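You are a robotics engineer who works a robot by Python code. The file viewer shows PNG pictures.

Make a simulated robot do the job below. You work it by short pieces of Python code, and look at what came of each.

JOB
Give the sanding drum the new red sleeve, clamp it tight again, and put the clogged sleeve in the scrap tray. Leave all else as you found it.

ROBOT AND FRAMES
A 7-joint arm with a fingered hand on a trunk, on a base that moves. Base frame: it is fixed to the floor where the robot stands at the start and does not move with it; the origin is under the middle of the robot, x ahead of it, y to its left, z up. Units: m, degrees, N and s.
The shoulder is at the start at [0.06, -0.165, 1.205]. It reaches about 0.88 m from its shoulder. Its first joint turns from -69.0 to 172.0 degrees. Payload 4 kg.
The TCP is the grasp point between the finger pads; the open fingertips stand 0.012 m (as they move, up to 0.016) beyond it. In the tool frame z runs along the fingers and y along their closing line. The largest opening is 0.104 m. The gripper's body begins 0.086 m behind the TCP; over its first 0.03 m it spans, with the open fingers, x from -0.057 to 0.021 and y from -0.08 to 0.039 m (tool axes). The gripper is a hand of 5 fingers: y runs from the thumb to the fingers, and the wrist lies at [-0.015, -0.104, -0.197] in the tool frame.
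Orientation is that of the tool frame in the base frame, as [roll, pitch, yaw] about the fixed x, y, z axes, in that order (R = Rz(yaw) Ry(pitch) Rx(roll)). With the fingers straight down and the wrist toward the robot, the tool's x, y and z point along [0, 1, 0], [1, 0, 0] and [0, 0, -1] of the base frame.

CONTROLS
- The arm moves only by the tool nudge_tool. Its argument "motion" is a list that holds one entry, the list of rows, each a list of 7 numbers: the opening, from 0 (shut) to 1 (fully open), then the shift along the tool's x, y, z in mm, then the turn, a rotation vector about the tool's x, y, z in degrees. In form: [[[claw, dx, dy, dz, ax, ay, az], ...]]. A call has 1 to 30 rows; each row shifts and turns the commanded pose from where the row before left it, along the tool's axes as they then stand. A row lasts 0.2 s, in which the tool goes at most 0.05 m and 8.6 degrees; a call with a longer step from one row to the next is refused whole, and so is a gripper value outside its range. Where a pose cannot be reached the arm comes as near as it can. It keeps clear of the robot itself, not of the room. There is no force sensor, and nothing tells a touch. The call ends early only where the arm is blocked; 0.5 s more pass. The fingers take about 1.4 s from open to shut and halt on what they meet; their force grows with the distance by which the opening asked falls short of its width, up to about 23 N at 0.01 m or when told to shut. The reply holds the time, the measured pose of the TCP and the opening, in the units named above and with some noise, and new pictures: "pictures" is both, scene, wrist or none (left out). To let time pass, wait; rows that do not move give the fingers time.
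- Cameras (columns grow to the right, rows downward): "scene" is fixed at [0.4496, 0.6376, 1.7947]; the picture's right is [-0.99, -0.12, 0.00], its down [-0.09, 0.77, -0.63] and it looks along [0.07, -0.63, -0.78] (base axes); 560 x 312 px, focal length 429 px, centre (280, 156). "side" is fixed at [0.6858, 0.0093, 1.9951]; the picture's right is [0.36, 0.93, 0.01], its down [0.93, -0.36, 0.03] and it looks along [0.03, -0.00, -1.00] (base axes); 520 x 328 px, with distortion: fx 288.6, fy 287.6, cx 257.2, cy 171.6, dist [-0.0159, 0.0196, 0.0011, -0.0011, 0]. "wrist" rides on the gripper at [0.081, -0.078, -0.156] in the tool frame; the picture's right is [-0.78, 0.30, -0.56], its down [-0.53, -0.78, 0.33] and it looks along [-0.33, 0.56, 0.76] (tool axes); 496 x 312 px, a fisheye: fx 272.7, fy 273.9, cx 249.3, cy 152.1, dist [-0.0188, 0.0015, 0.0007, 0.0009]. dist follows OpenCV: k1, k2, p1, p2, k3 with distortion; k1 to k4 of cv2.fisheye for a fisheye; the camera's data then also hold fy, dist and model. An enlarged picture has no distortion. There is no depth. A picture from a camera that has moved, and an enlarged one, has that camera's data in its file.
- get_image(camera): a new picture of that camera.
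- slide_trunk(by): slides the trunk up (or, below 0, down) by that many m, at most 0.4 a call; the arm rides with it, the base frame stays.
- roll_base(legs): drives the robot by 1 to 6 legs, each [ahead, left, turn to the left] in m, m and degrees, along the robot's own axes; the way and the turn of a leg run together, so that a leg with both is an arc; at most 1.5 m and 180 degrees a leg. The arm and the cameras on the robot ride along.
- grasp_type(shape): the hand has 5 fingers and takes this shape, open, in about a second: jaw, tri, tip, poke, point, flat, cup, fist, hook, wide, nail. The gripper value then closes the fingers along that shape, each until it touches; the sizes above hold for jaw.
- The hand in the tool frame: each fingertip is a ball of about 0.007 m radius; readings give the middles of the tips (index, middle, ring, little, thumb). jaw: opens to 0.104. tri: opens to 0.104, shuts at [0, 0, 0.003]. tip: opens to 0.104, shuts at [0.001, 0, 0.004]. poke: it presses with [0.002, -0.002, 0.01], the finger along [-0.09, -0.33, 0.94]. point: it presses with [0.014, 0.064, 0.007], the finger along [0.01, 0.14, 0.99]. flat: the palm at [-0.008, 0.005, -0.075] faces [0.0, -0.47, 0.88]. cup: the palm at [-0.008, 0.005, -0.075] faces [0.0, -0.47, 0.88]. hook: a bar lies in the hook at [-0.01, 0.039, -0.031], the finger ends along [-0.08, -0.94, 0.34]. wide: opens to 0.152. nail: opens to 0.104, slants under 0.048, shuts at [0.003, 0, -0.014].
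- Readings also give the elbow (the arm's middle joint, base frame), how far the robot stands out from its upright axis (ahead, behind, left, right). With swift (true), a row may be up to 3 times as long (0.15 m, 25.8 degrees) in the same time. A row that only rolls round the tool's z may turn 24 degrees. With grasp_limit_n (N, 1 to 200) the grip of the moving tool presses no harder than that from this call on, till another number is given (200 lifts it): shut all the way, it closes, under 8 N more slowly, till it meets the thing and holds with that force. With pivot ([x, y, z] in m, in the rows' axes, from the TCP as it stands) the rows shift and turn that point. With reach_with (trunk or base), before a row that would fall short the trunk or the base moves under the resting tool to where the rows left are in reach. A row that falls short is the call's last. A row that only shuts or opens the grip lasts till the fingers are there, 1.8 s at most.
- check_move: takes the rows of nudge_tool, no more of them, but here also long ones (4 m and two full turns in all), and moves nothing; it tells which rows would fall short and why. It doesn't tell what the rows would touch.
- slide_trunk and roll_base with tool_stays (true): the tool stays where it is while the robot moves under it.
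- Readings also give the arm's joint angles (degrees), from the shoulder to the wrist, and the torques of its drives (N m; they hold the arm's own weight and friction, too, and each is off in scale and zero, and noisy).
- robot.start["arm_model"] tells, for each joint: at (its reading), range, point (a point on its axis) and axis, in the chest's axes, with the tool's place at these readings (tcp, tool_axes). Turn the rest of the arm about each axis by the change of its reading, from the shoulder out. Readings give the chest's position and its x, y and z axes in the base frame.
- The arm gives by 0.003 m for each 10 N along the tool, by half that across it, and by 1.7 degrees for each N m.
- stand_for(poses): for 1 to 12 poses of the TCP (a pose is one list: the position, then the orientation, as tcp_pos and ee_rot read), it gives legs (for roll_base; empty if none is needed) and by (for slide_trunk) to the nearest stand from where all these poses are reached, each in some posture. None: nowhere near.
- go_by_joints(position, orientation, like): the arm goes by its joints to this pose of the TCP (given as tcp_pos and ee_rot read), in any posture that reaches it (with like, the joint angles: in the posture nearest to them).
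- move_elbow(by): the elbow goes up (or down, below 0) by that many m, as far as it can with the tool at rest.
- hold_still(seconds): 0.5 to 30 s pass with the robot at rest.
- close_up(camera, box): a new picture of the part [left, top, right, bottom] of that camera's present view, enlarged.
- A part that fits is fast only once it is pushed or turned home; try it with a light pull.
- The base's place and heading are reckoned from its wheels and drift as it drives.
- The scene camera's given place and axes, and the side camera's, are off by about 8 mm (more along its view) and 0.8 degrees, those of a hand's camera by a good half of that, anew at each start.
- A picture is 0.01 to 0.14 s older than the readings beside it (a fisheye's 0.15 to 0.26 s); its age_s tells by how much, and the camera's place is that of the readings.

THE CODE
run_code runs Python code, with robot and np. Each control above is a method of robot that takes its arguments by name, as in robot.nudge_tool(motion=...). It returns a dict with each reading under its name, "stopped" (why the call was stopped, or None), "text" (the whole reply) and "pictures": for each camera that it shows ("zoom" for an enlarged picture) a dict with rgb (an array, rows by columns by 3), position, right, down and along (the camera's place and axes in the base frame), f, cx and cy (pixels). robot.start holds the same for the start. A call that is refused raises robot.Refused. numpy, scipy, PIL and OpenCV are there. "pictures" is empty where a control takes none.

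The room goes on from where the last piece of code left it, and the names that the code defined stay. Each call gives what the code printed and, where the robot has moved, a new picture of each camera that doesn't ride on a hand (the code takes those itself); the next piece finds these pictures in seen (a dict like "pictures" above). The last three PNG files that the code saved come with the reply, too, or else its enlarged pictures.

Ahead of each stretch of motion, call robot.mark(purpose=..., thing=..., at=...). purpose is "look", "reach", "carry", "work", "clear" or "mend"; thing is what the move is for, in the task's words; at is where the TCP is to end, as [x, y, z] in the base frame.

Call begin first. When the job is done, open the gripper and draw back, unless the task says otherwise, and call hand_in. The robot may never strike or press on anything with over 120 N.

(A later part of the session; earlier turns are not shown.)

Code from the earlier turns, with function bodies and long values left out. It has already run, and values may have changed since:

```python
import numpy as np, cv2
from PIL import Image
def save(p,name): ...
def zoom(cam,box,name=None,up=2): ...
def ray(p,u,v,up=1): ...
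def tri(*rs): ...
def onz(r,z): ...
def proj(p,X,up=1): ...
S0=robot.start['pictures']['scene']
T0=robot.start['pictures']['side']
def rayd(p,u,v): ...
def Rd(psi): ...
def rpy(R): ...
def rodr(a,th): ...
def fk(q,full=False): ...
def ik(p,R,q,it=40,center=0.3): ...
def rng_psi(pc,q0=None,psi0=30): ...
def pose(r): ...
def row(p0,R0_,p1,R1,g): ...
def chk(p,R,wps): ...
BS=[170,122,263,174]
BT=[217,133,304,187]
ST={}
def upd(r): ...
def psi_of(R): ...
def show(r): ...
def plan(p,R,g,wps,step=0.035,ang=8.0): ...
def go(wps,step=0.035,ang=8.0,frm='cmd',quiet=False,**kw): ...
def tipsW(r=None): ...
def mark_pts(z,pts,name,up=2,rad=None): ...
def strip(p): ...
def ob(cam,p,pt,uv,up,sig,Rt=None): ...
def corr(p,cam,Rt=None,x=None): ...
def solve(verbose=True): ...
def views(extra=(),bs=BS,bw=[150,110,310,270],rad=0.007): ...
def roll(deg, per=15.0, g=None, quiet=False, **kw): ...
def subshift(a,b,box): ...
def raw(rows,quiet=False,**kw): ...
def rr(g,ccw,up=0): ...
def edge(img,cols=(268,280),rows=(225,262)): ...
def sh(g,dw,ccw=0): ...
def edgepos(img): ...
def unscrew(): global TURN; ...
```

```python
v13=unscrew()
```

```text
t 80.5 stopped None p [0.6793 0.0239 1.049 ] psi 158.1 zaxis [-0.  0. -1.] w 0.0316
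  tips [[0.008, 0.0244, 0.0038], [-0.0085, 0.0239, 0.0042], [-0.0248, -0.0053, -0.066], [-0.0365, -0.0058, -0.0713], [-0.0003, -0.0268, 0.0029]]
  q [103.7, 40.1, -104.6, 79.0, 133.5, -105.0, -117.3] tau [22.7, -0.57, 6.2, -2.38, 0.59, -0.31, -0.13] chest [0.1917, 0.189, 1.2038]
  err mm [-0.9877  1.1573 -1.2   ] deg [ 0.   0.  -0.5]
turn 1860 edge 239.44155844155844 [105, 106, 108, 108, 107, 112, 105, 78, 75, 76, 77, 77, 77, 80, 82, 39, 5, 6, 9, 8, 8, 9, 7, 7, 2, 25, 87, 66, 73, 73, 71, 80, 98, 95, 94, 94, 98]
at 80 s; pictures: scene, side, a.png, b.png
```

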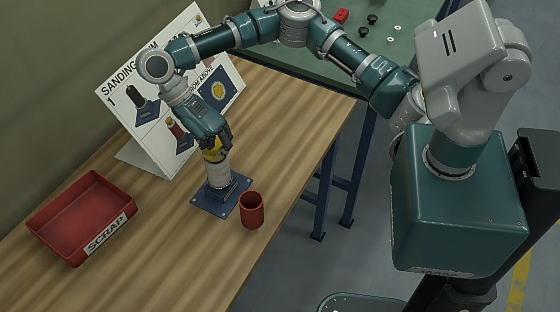

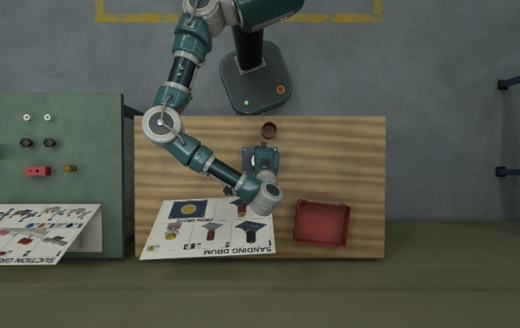

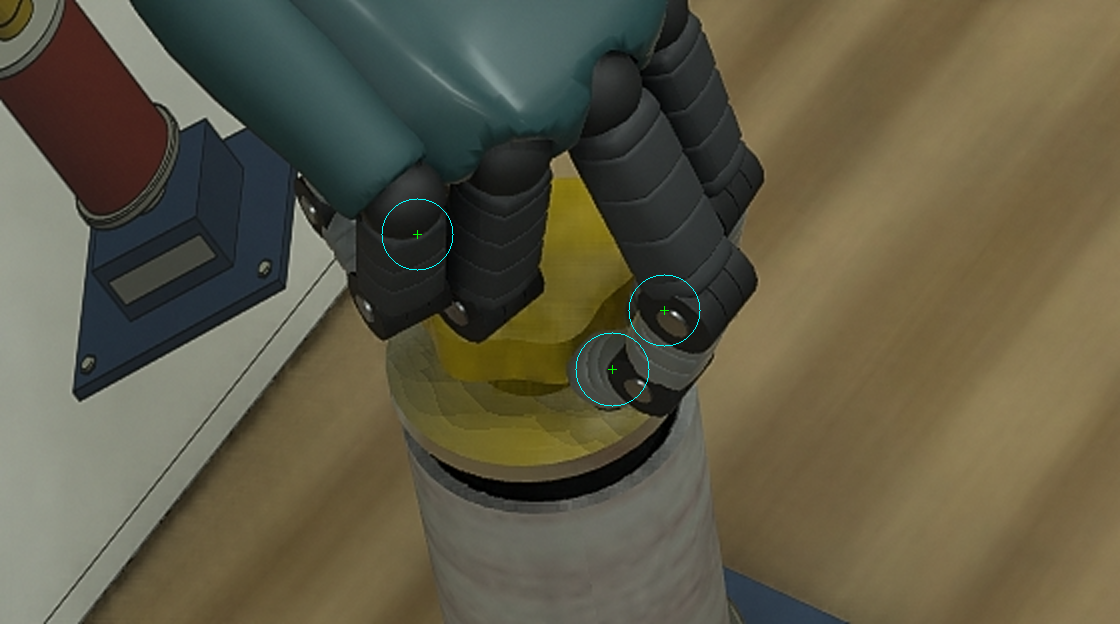

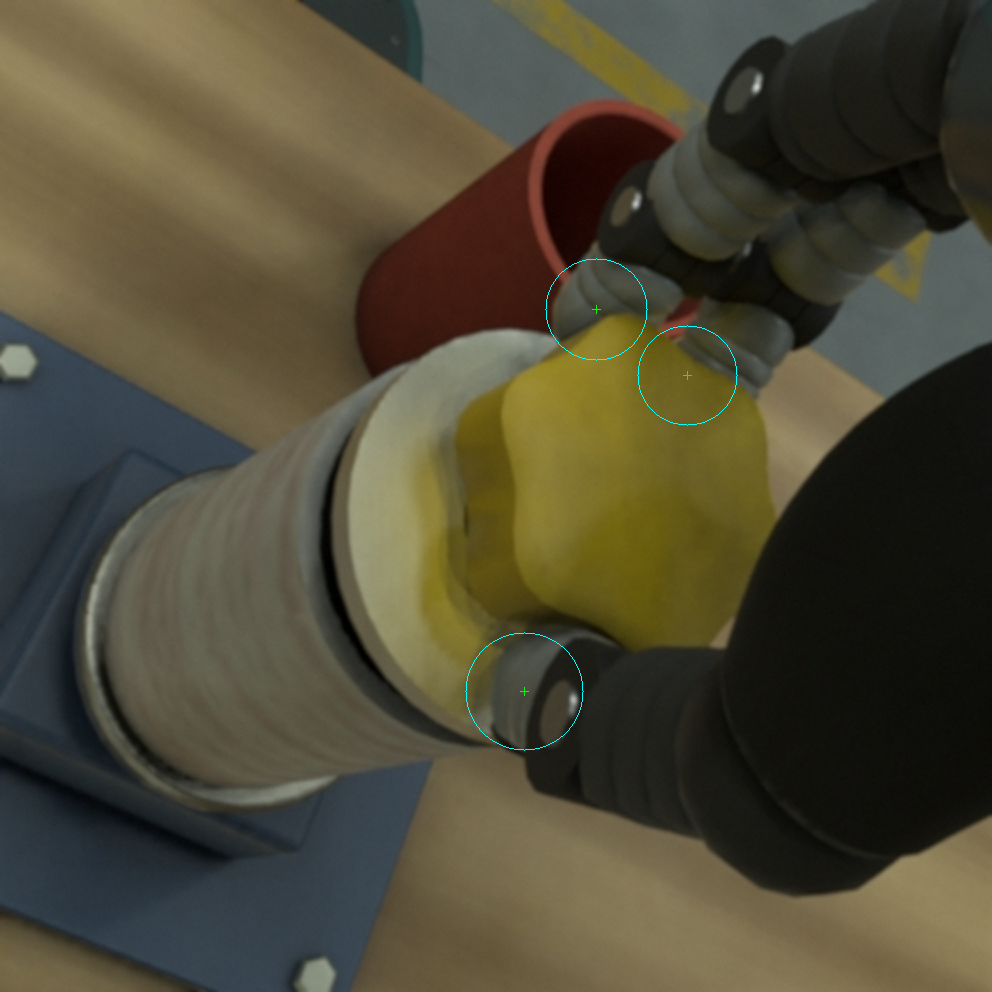

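```python
OFF=dict(cp=ST['cp'].copy(),cR=ST['cR'].copy(),p=ST['p'].copy(),R=ST['R'].copy(),w=v13[1],s=v13[0])
print(OFF['cp'],psi_of(OFF['cR']),OFF['cR'][:,2])
PK=np.array([0.73,0.205])
robot.mark(purpose='carry',thing='clamp knob of the sanding drum',at=[PK[0],PK[1],0.889])
c=ST['cp'].copy()
r=go([(c+[0,0,0.012],ST['cR'],0,0.006),(c+[0,0,0.036],ST['cR'],0,0.012),([0.695,0.08,1.085],Rd(126.6),0),([0.72,0.16,1.03],Rd(86.6),0),([PK[0],PK[1],0.93],Rd(38.6),0),([PK[0],PK[1],0.897],Rd(38.6),0,0.012)])
def box_at(cam,X,w=93,h=52):
    P=S0 if cam=='scene' else T0
    u=proj(corr(P,cam),X);return [int(u[0]-w/2),int(u[1]-h/2),int(u[0]-w/2)+w,int(u[1]-h/2)+h]
v14=views([],bs=box_at('scene',[PK[0],PK[1],0.885]))
st_s=zoom('scene',BS,'c.png');st_t=zoom('side',BT)
```

```text
[0.6803 0.0227 1.0502] 158.59999999999977 [ 0.  0. -1.]
t 85.9 stopped None p [0.7335 0.2039 0.8964] psi 38.4 zaxis [ 0.0046 -0.003  -1.    ] w 0.0313
  tips [[0.0088, 0.0226, 0.0046], [-0.0091, 0.0235, 0.0036], [-0.0248, -0.0053, -0.066], [-0.0365, -0.0058, -0.0713], [0.0005, -0.0274, 0.0037]]
  q [103.8, 28.3, -127.4, 104.6, 56.1, -31.2, 61.5] tau [23.13, 0.57, 6.04, -0.81, -0.49, 0.41, -0.1] chest [0.1911, 0.1896, 1.2046]
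  err mm [ 3.5 -1.1 -0.6] deg [-0.1725 -0.265  -0.1997] rows 22
at 86 s; pictures: scene, side, a.png, b.png, c.png
```

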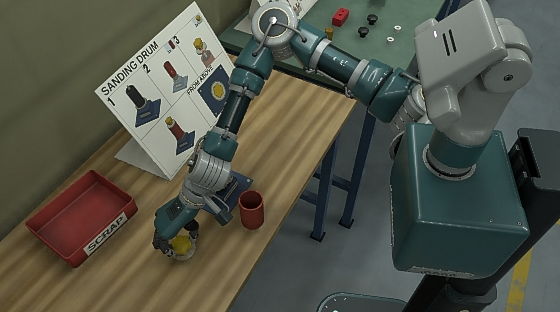

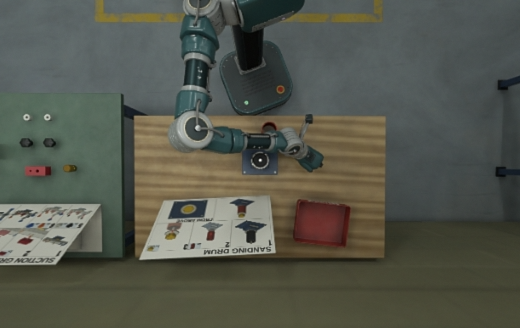

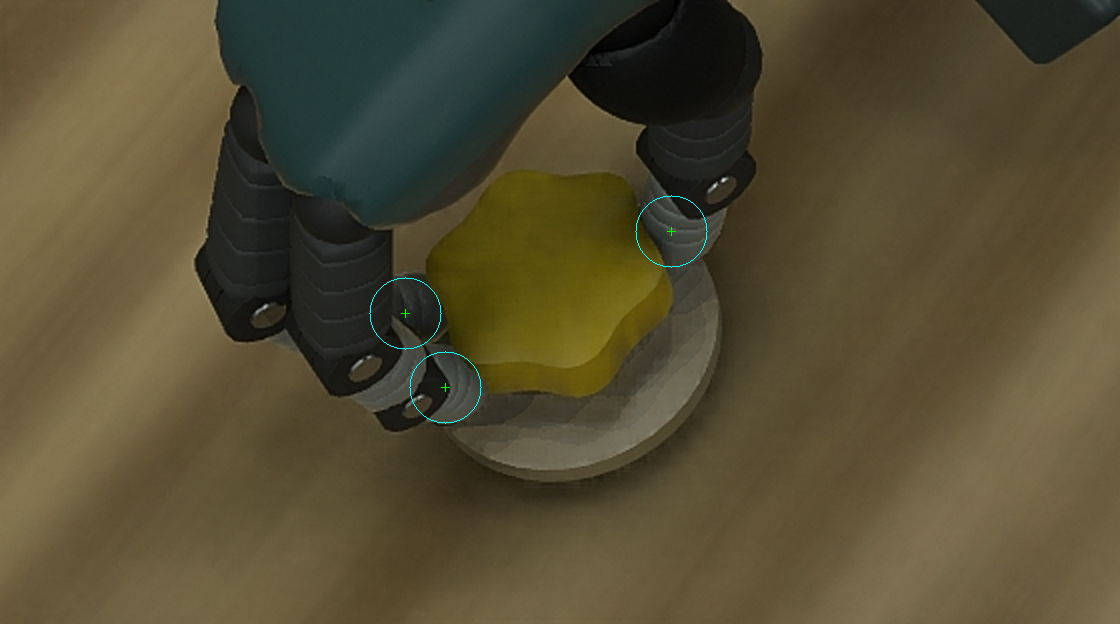

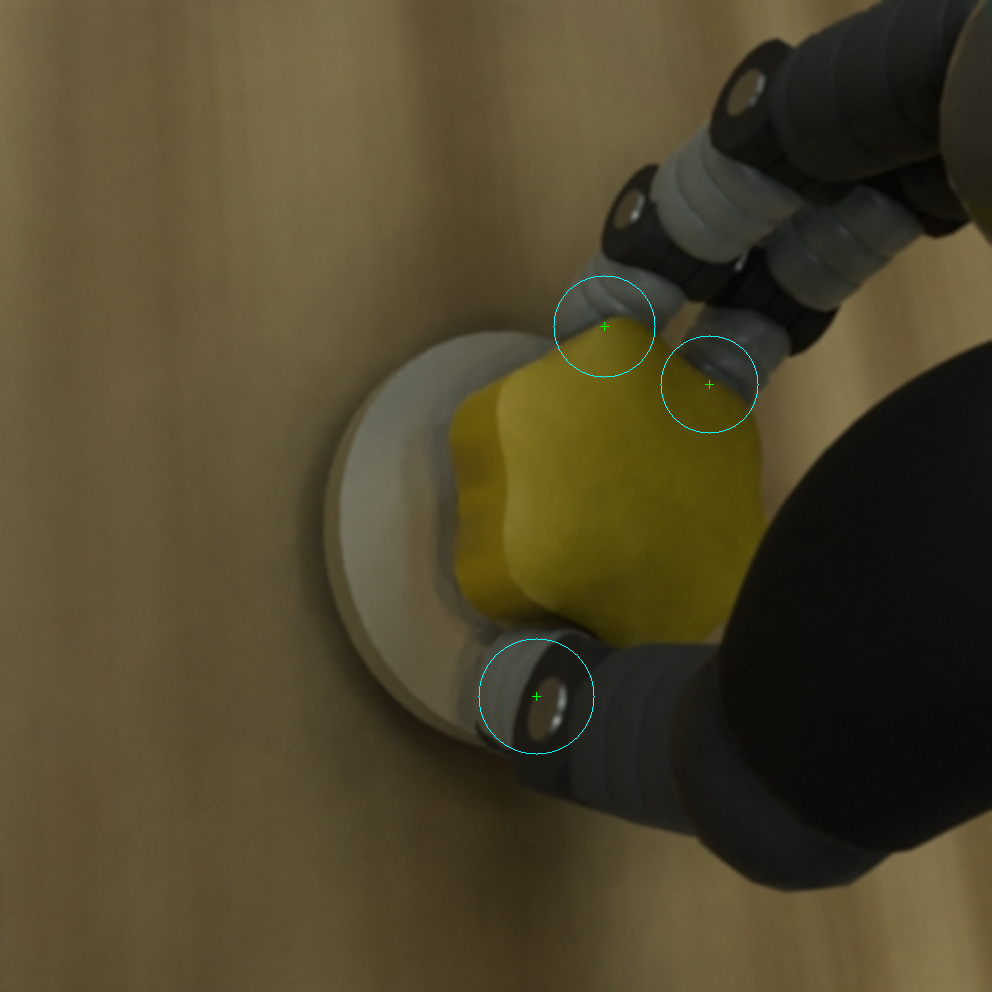

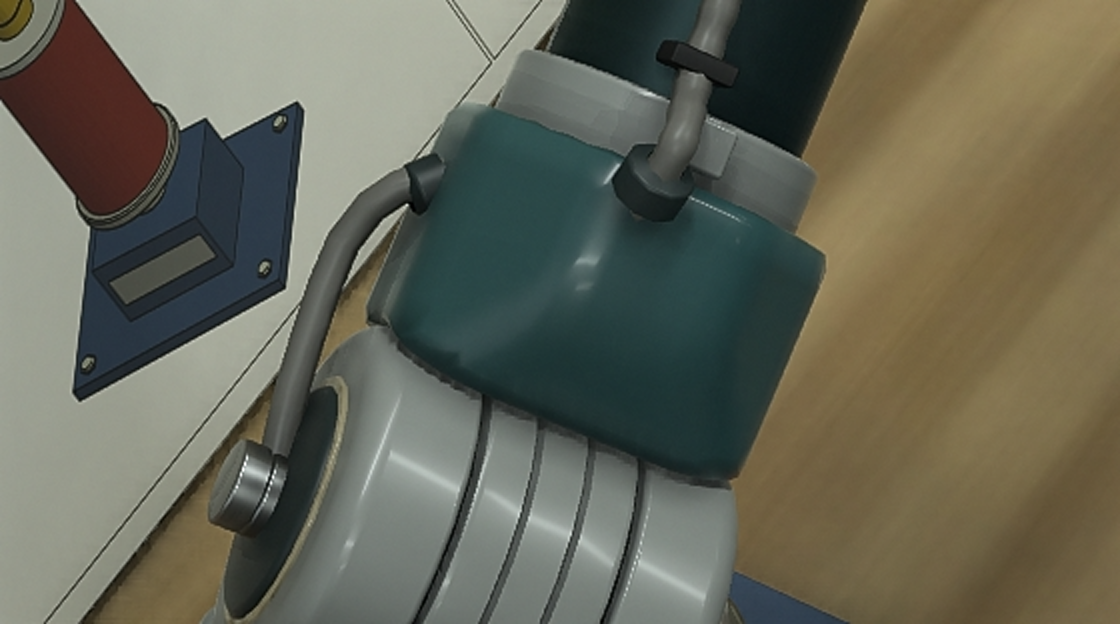

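```python
r=go([([PK[0],PK[1],0.888],Rd(38.6),0,0.003)])
bk=box_at('scene',[PK[0],PK[1],0.885])
v15=views([],bs=bk)
print(edge(v14[0]['rgb'],(270,285),(225,255)));print(edge(v15[0]['rgb'],(270,285),(225,255)))
Image.fromarray(cv2.resize(st_t['rgb'],None,fx=2,fy=2,interpolation=cv2.INTER_CUBIC)).save('c.png')
```

```text
t 87.0 stopped None p [0.7327 0.2044 0.886 ] psi 38.4 zaxis [ 0.0033 -0.0041 -1.    ] w 0.0313
  tips [[0.0088, 0.0226, 0.0046], [-0.0091, 0.0235, 0.0036], [-0.0248, -0.0053, -0.066], [-0.0365, -0.0058, -0.0713], [0.0005, -0.0274, 0.0037]]
  q [100.2, 29.6, -124.2, 104.1, 55.0, -33.2, 59.5] tau [22.65, 0.49, 6.3, -0.54, -0.67, 0.33, -0.04] chest [0.1908, 0.1905, 1.2032]
  err mm [ 2.7 -0.6 -2. ] deg [-0.2348 -0.1868 -0.2   ] rows 3
[102, 103, 103, 103, 103, 103, 104, 106, 107, 103, 69, 73, 73, 72, 72, 65, 38, 37, 44, 38, 42, 42, 43, 44, 49, 51, 54, 57, 60, 63]
[87, 88, 90, 91, 96, 98, 99, 99, 99, 99, 102, 102, 102, 101, 103, 103, 102, 104, 107, 62, 51, 53, 51, 49, 50, 66, 70, 64, 70, 68]
at 87 s; pictures: scene, side, a.png, b.png, c.png
```

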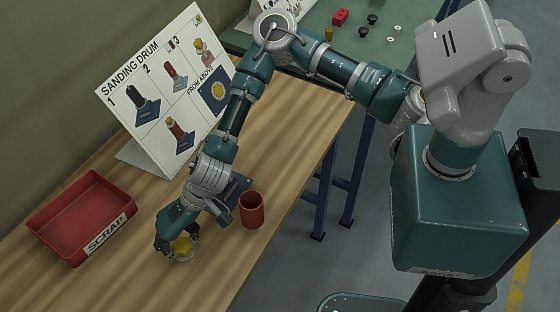

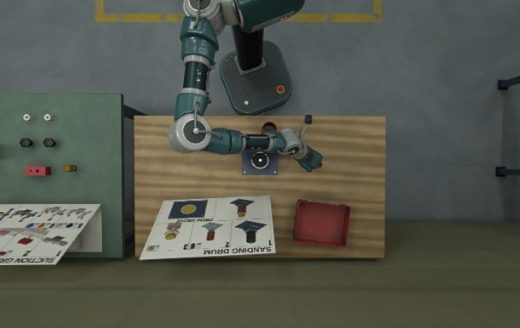

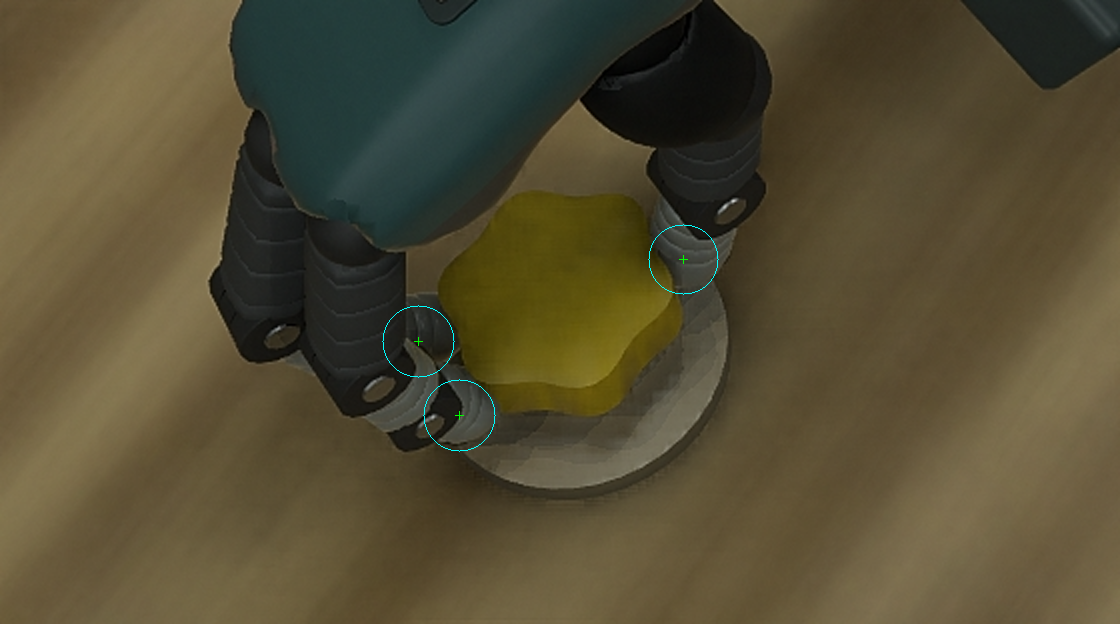

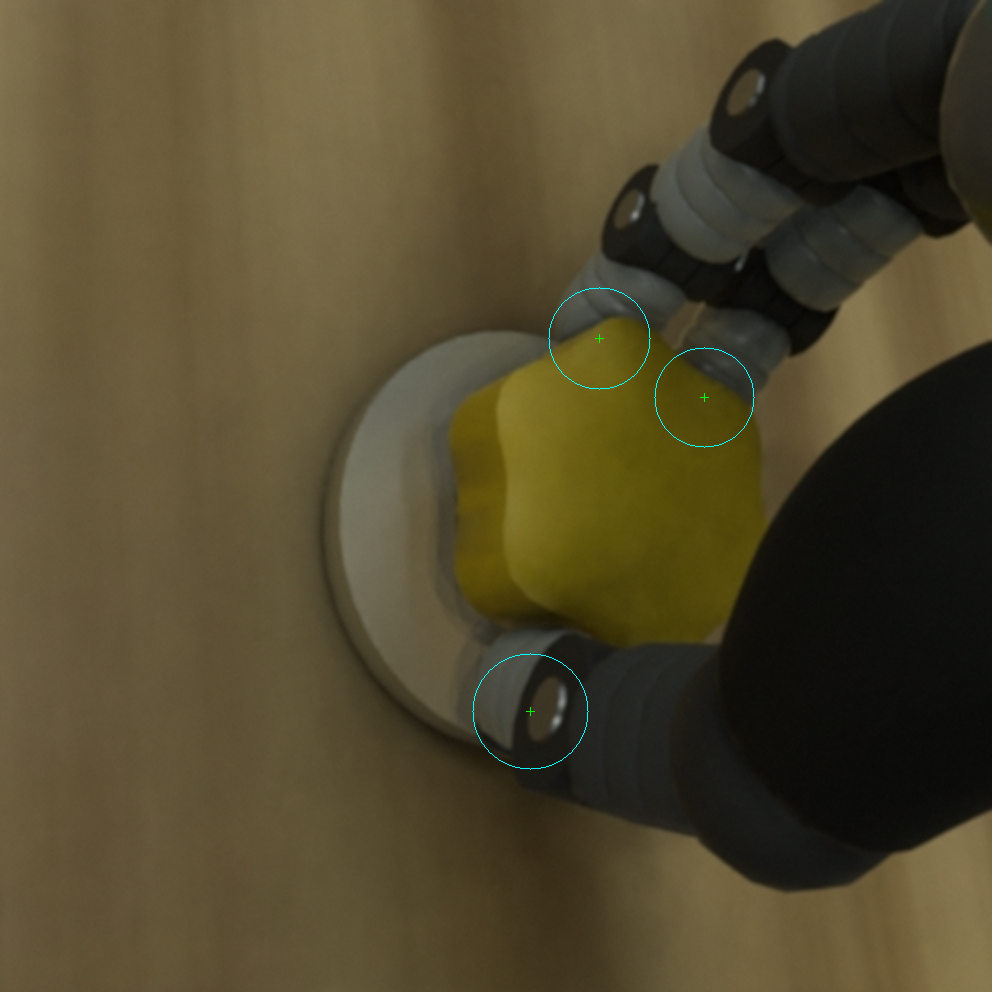

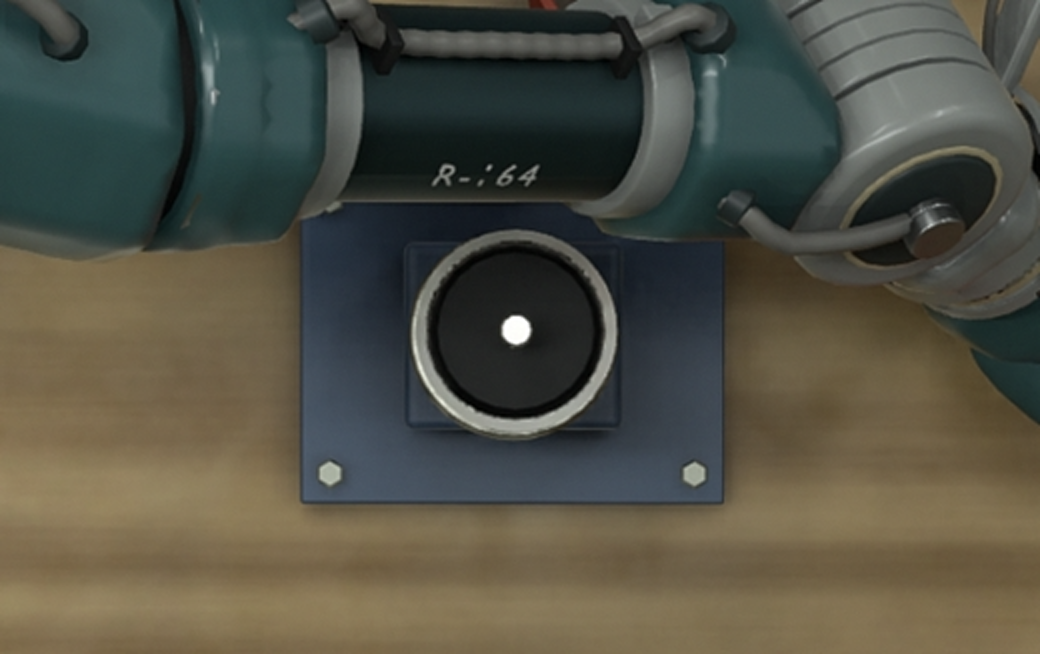

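```python
r=go([([PK[0],PK[1],0.886],Rd(38.6),0,0.002)])
s=zoom('scene',bk);print(edge(s['rgb'],(270,285),(225,255)))
PKpose=(ST['cp'].copy(),ST['p'].copy())
robot.mark(purpose='clear',thing='clamp knob of the sanding drum',at=[PK[0],PK[1],0.95])
r=raw([rr(0.65,0)])
v16=views([],bs=bk);print(edge(v16[0]['rgb'],(270,285),(225,255)))
```

```text
t 87.5 stopped None p [0.7326 0.2044 0.8856] psi 38.4 zaxis [ 0.0046 -0.003  -1.    ] w 0.0313
  tips [[0.0088, 0.0226, 0.0046], [-0.0091, 0.0235, 0.0036], [-0.0248, -0.0053, -0.066], [-0.0365, -0.0058, -0.0713], [0.0005, -0.0274, 0.0037]]
  q [100.1, 29.7, -124.1, 104.1, 54.7, -33.2, 59.6] tau [20.64, 0.38, 5.76, -0.99, -0.59, 0.27, -0.07] chest [0.1905, 0.1903, 1.2032]
  err mm [ 2.6 -0.6 -0.4] deg [-0.1725 -0.265  -0.1997] rows 1
[78, 86, 89, 91, 91, 95, 97, 98, 98, 98, 99, 102, 103, 102, 103, 103, 103, 104, 100, 104, 52, 52, 51, 51, 48, 57, 72, 64, 71, 66]
t 89.2 stopped None p [0.7323 0.2045 0.8845] psi 38.4 zaxis [ 0.0046 -0.003  -1.    ] w 0.0697
  tips [[0.0094, 0.0409, 0.0036], [-0.0075, 0.0409, 0.004], [-0.025, -0.0075, -0.0562], [-0.0374, -0.0073, -0.0634], [0.0, -0.042, 0.0034]]
  q [99.9, 29.6, -124.2, 104.0, 54.6, -33.2, 59.7] tau [22.53, 0.31, 6.18, -0.6, -0.57, 0.32, -0.06] chest [0.1908, 0.1904, 1.2031]
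  err mm [ 2.3 -0.5 -1.5] deg [-0.1725 -0.265  -0.1997]
[75, 83, 87, 88, 88, 92, 94, 95, 96, 97, 97, 100, 100, 100, 100, 100, 102, 102, 97, 102, 52, 52, 52, 50, 48, 55, 69, 62, 68, 66]
at 89 s; pictures: scene, side, a.png, b.png
```

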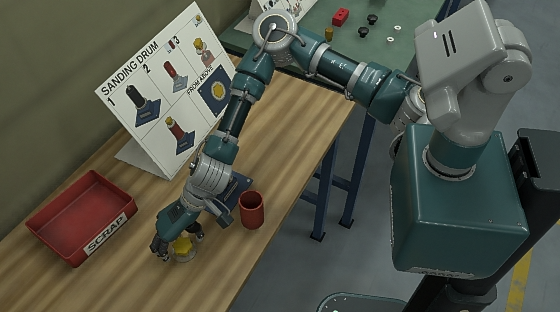

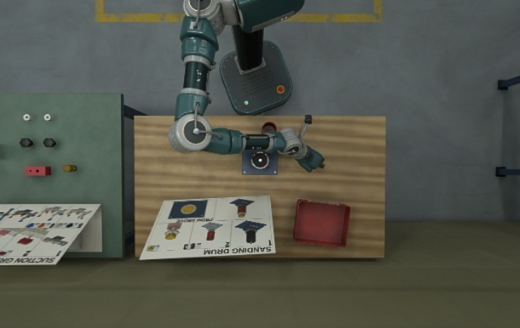

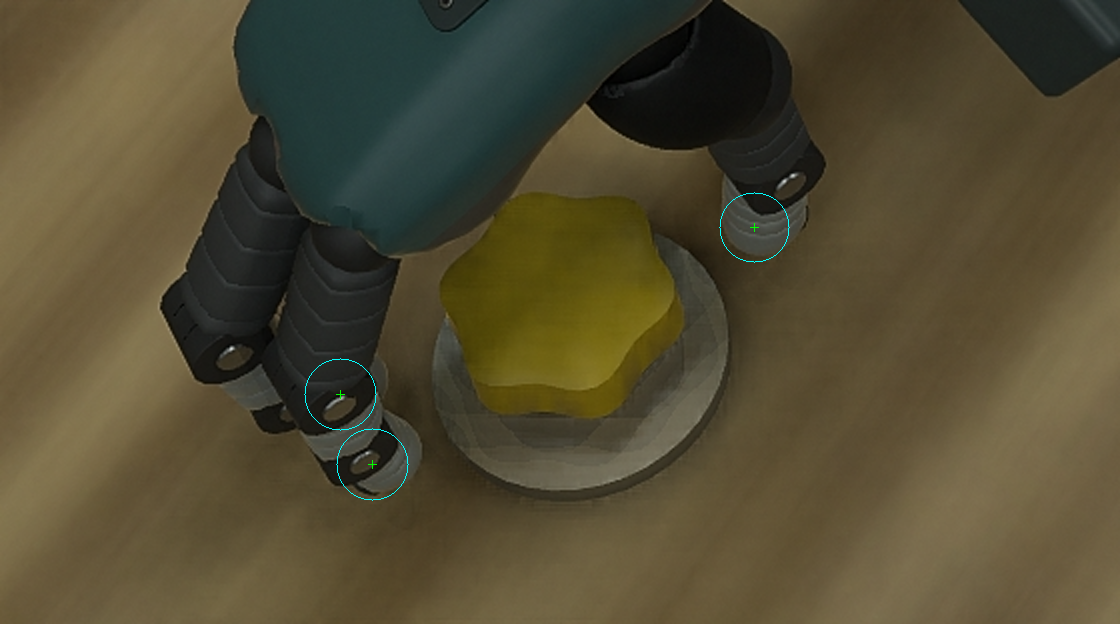

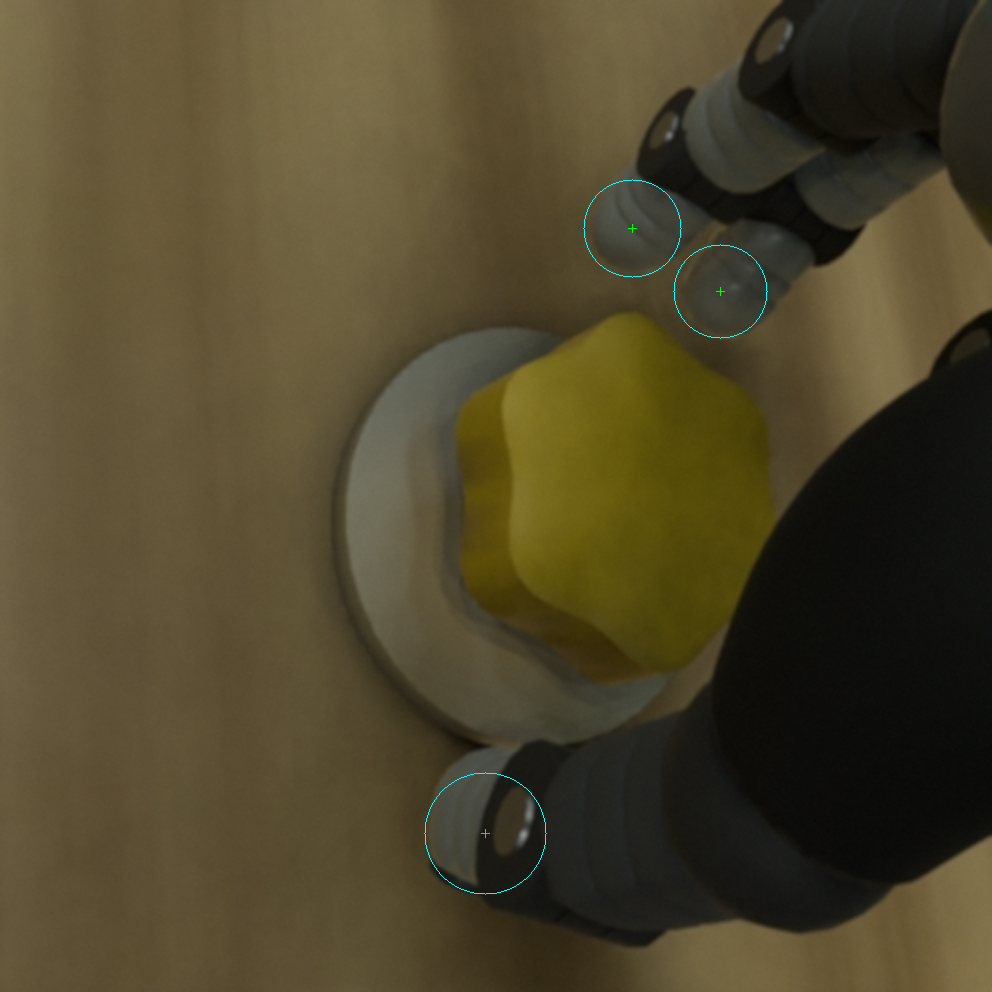

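```python
D=np.array([0.6803,0.0227])
robot.mark(purpose='reach',thing='clogged sleeve',at=[D[0],D[1],0.993])
r=go([([PK[0],PK[1]-0.003,0.93],Rd(38.6),0.7,0.025),([0.715,0.14,1.04],Rd(28),0.8),([0.695,0.07,1.065],Rd(18),0.82),([D[0],D[1],1.055],Rd(15),0.82,0.025),([D[0],D[1],0.993],Rd(15),0.78,0.02),([D[0],D[1],0.993],Rd(15),0.78)])
BS2=[172,135,265,187]
v17=views([[D[0],D[1],1.010]],bs=BS2)
kz=zoom('side',box_at('side',[PK[0],PK[1],0.885],87,54),'c.png');kz_s=zoom('scene',bk)
```

```text
t 92.8 stopped None p [0.6806 0.0224 0.991 ] psi 14.7 zaxis [ 0.0038 -0.0008 -1.    ] w 0.0838
  tips [[0.0081, 0.0476, 0.0037], [-0.0091, 0.0477, 0.0051], [-0.0254, -0.0067, -0.0548], [-0.0376, -0.0086, -0.0624], [-0.0002, -0.0488, 0.0031]]
  q [116.9, 63.4, -124.3, 125.9, 61.3, -51.5, 59.0] tau [15.82, -2.52, 6.15, -0.28, -0.83, 0.26, -0.05] chest [0.1897, 0.1886, 1.2043]
  err mm [ 0.3 -0.3 -2. ] deg [-0.0454 -0.2189 -0.2998] rows 17
at 93 s; pictures: scene, side, a.png, b.png, c.png
```

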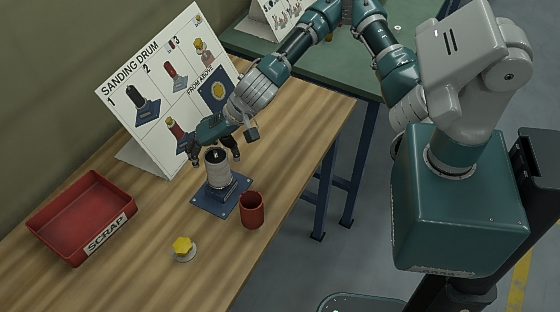

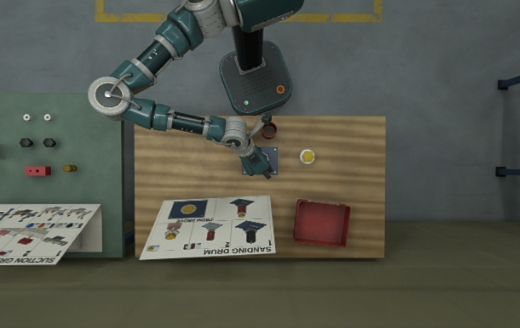

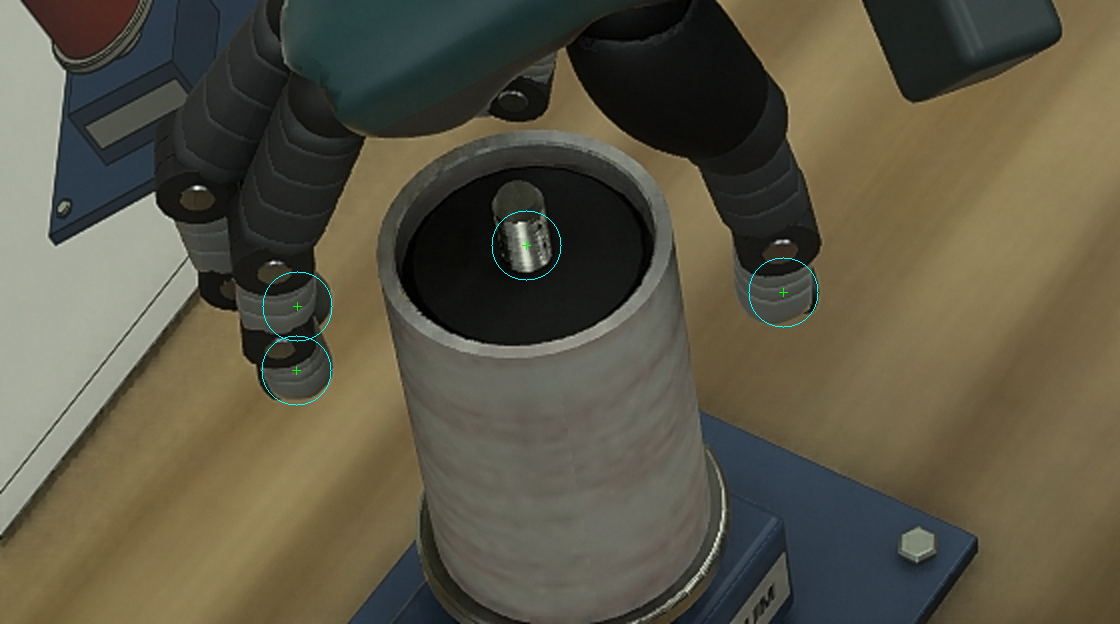

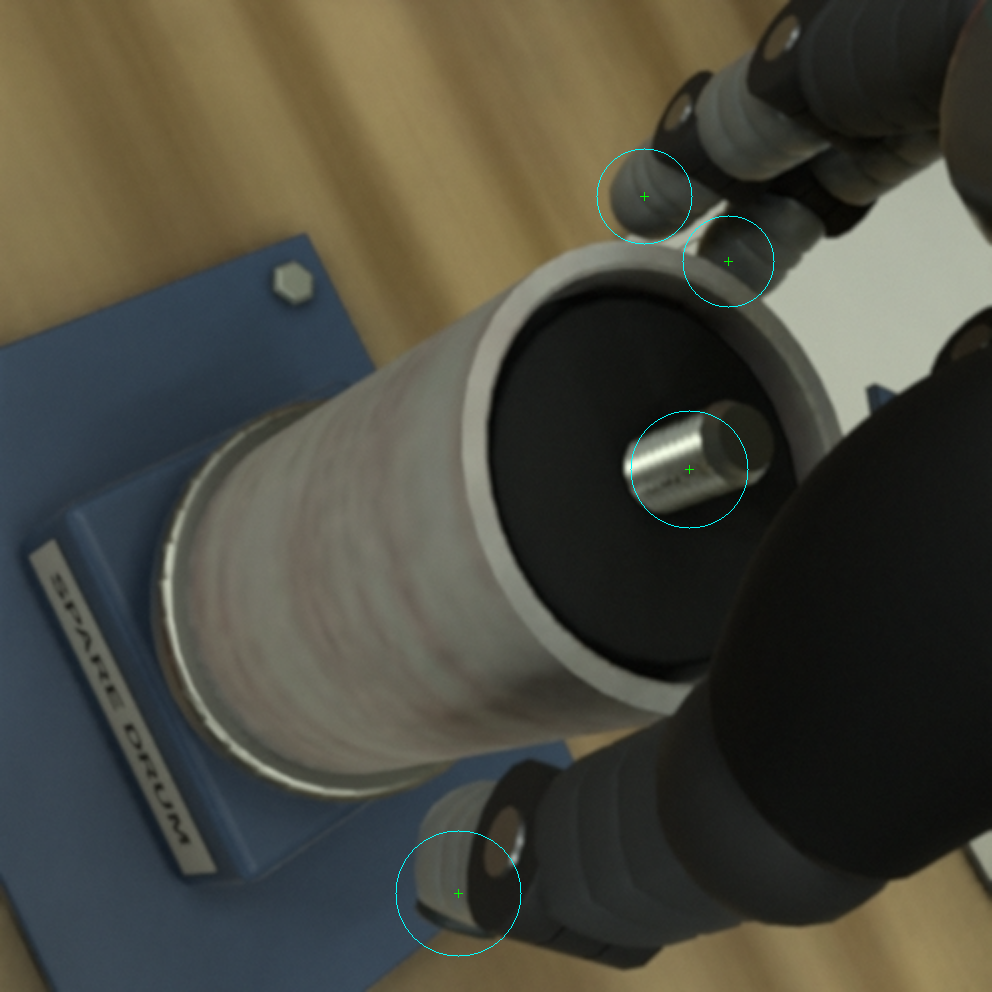

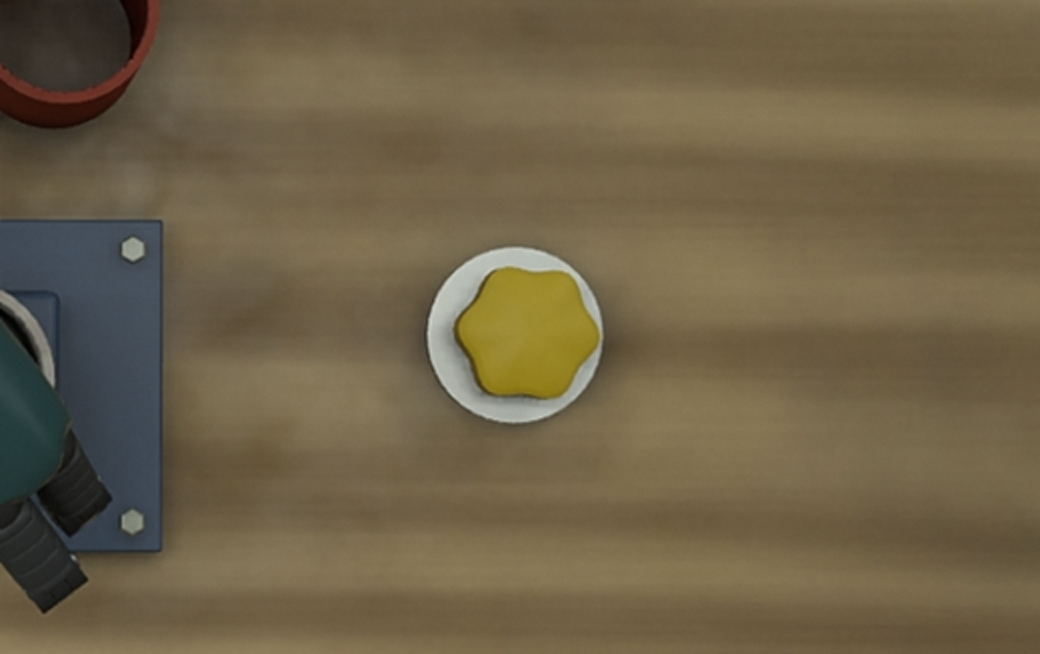

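```python
r=raw([rr(0,0)],grasp_limit_n=15)
v18=views([[D[0],D[1],1.010]],bs=BS2);OLDG=dict(p=ST['p'].copy(),R=ST['R'].copy(),cp=ST['cp'].copy(),tips=np.array(r['fingertips']))
robot.mark(purpose='work',thing='clogged sleeve',at=[D[0],D[1],1.115])
r=go([([D[0],D[1],1.001],Rd(15),0,0.004),([D[0],D[1],1.033],Rd(15),0,0.008)])
v19=views([],bs=BS2)
```

```text
t 95.1 stopped None p [0.6811 0.0221 0.9907] psi 14.7 zaxis [ 0.0038 -0.0008 -1.    ] w 0.0486
  tips [[0.01, 0.0305, 0.0042], [-0.0089, 0.0289, 0.0042], [-0.0242, -0.007, -0.0602], [-0.0359, -0.0077, -0.066], [0.0005, -0.0355, 0.0025]]
  q [116.9, 63.5, -124.3, 125.9, 61.2, -51.5, 59.1] tau [15.38, -2.19, 5.77, 0.58, -0.23, 0.15, -0.09] chest [0.1902, 0.1888, 1.2042]
  err mm [ 0.8 -0.6 -2.3] deg [-0.0454 -0.2189 -0.2998]
t 96.7 stopped None p [0.6822 0.0237 1.0306] psi 14.7 zaxis [ 0.0055 -0.0004 -1.    ] w 0.0477
  tips [[0.0092, 0.0301, 0.0046], [-0.0089, 0.0289, 0.0042], [-0.0242, -0.005, -0.0653], [-0.0371, -0.0053, -0.0711], [0.0005, -0.0355, 0.0025]]
  q [121.2, 64.0, -121.2, 125.9, 68.9, -55.3, 54.8] tau [15.54, -3.11, 6.42, -0.61, -0.19, 0.37, -0.07] chest [0.1902, 0.1886, 1.2043]
  err mm [ 1.9  1.  -2.4] deg [-0.0198 -0.3156 -0.2997] rows 6
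at 97 s; pictures: scene, side, a.png, b.png
```

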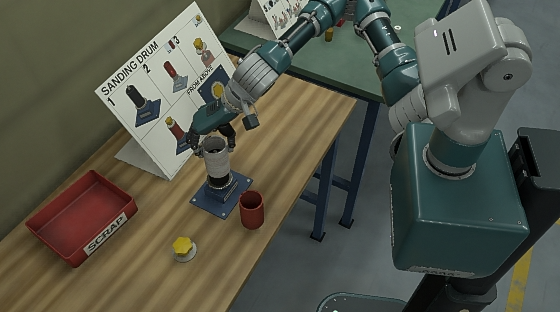

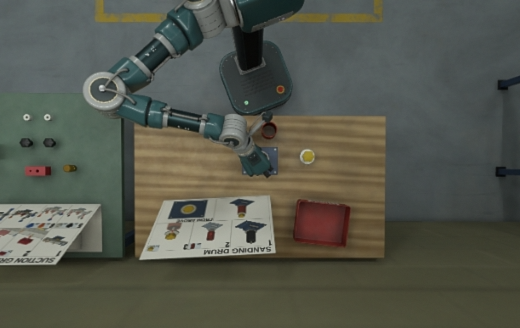

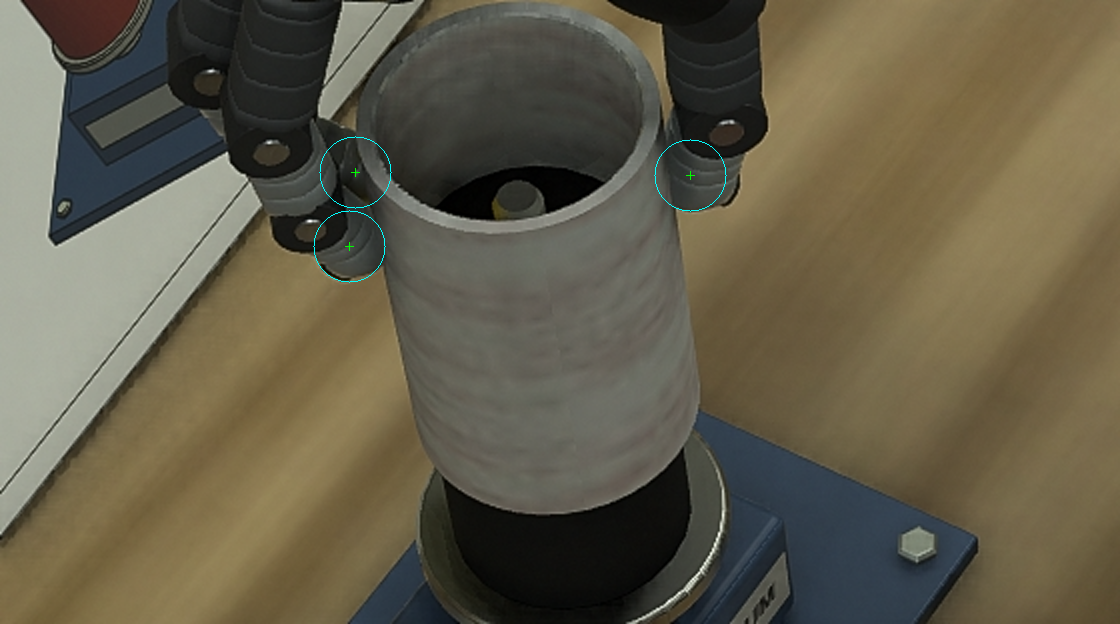

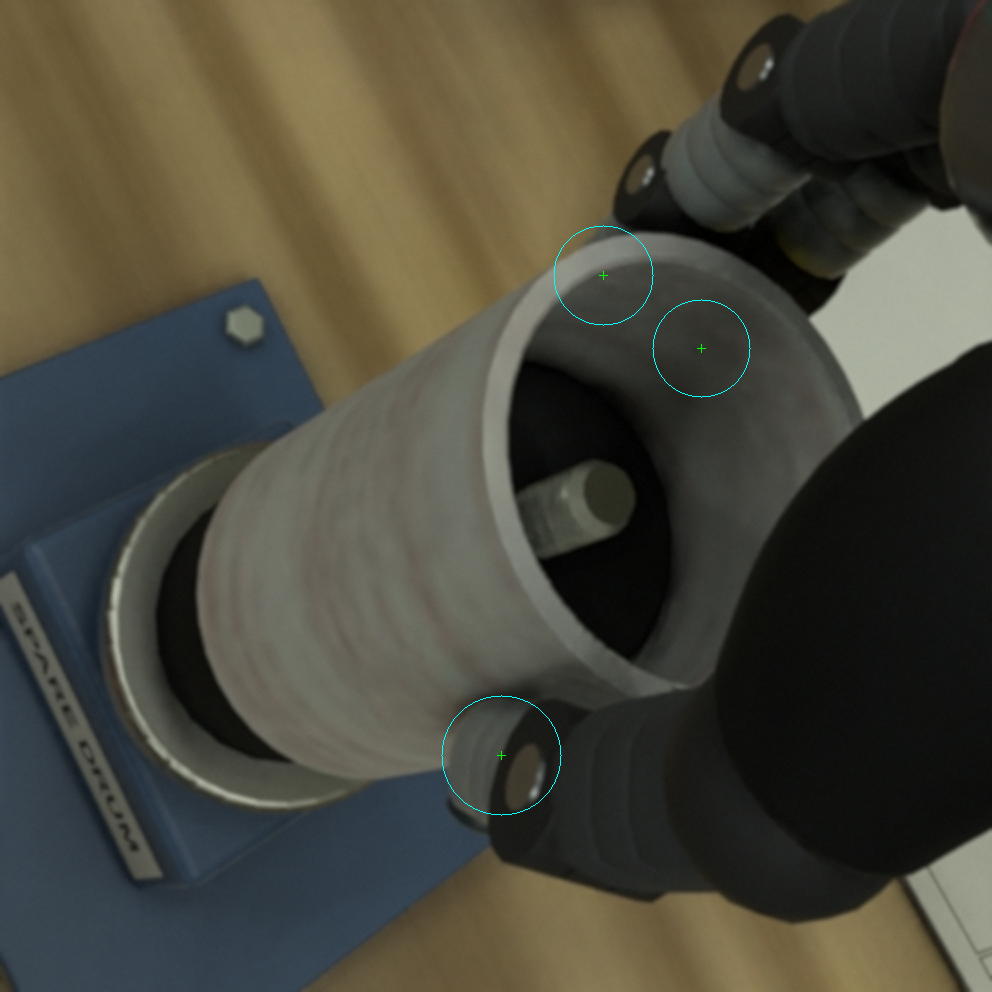

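```python
ts=corr(zoom('scene',[10,155,160,280]),'scene');tt=corr(zoom('side',[280,185,365,255]),'side')
C=[]
for a,b in [((664,210),(303,153)),((338,516),(783,207)),((125,345),(738,582)),((458,73),(258,528))]:
    X,e=tri(ray(ts,*a,2),ray(tt,*b,2));C.append(X);print(X,e)
C=np.array(C);print(C.mean(0))
TR=np.array([0.962,0.158])
wps=[([D[0],D[1],1.115],Rd(15),0,0.014),([0.72,0.06,1.12],Rd(15),0,0.025),([0.88,0.145,1.07],Rd(12),0),([0.945,0.157,1.02],Rd(10),0),([TR[0],TR[1],0.985],Rd(10),0,0.025),([TR[0],TR[1],0.941],Rd(10),0,0.015)]
rows,*_=plan(ST['cp'],ST['cR'],0,wps);print(len(rows),robot.check_move(motion=[rows])['text'])
```

```text
[0.8749 0.1079 0.9212] [9.484896002524791e-05, 9.48489600249543e-05]
[0.9629 0.2808 0.9186] [0.0017176530791197272, 0.0017176530791194328]
[1.1006 0.2115 0.9153] [0.00171352150993521, 0.0017135215099351024]
[1.0123 0.0376 0.9143] [0.0005524683335519842, 0.0005524683335520848]
[0.9877 0.1595 0.9174]
23 every row is in reach
fingertips at the last pose, as now bent (base frame): [[0.992, 0.171, 0.936], [0.994, 0.153, 0.936], [0.963, 0.131, 1.005], [0.965, 0.12, 1.011], [0.929, 0.151, 0.937]]
at 97 s; pictures: scene, side, 123_zoom.png, 124_zoom.png
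```

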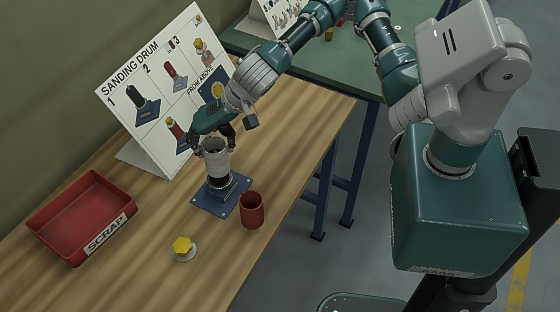

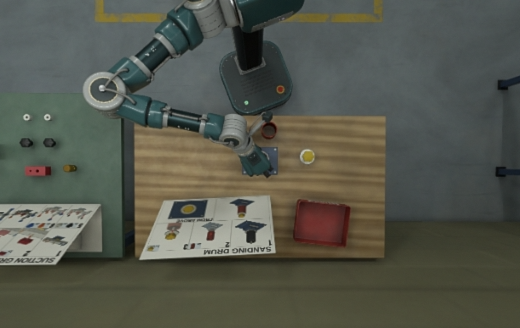

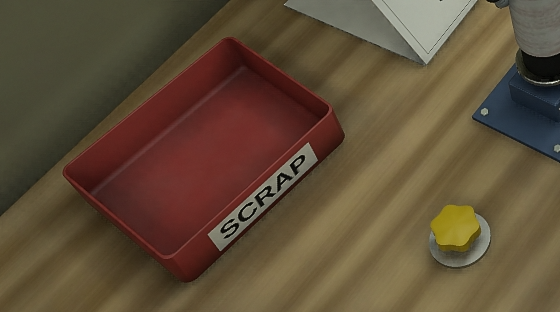

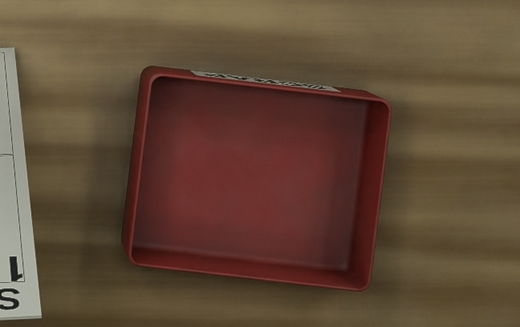

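```python
TR=np.array([0.970,0.158])
r=go([([D[0],D[1],1.115],Rd(15),0,0.014)])
OLDUP=views([],bs=[168,112,261,164]);OLDUPp=(ST['p'].copy(),ST['R'].copy())
robot.mark(purpose='carry',thing='clogged sleeve',at=[TR[0],TR[1],0.934])
r=go([([0.72,0.06,1.12],Rd(15),0,0.025),([0.88,0.145,1.07],Rd(12),0),([0.95,0.157,1.025],Rd(10),0),([TR[0],TR[1],0.99],Rd(10),0,0.025),([TR[0],TR[1],0.943],Rd(10),0,0.015)])
bt=box_at('scene',[TR[0],TR[1],0.9],140,78)
v20=views([],bs=bt,bw=[110,70,330,290])
bare_s=zoom('scene',BS2,'c.png');bare_t=zoom('side',BT)
```

```text
t 98.3 stopped None p [0.6812 0.0237 1.1142] psi 14.8 zaxis [ 0.0034  0.0009 -1.    ] w 0.0478
  tips [[0.0092, 0.0301, 0.0046], [-0.0089, 0.0289, 0.0042], [-0.0242, -0.005, -0.0653], [-0.0371, -0.0053, -0.0711], [0.0005, -0.0355, 0.0025]]
  q [129.5, 63.3, -115.7, 122.6, 83.1, -62.7, 47.4] tau [15.17, -3.73, 6.21, -3.26, -0.77, 0.4, -0.09] chest [0.1905, 0.1888, 1.2058]
  err mm [ 0.9  1.  -0.8] deg [ 0.0514 -0.1933 -0.2   ] rows 6
t 102.7 stopped None p [0.9728 0.1562 0.9439] psi 9.5 zaxis [ 0.0034  0.0006 -1.    ] w 0.0472
  tips [[0.0092, 0.0301, 0.0046], [-0.0089, 0.0289, 0.0042], [-0.024, -0.0039, -0.0655], [-0.0371, -0.0053, -0.0711], [0.0005, -0.0355, 0.0025]]
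  q [91.9, 10.2, -111.9, 42.4, 89.4, -42.9, 29.8] tau [29.63, 0.51, 4.4, -3.32, -0.41, 0.53, -0.08] chest [0.192, 0.1905, 1.2036]
  err mm [ 2.8 -1.8  0.9] deg [ 0.0339 -0.1971 -0.5   ] rows 18
at 103 s; pictures: scene, side, a.png, b.png, c.png
```

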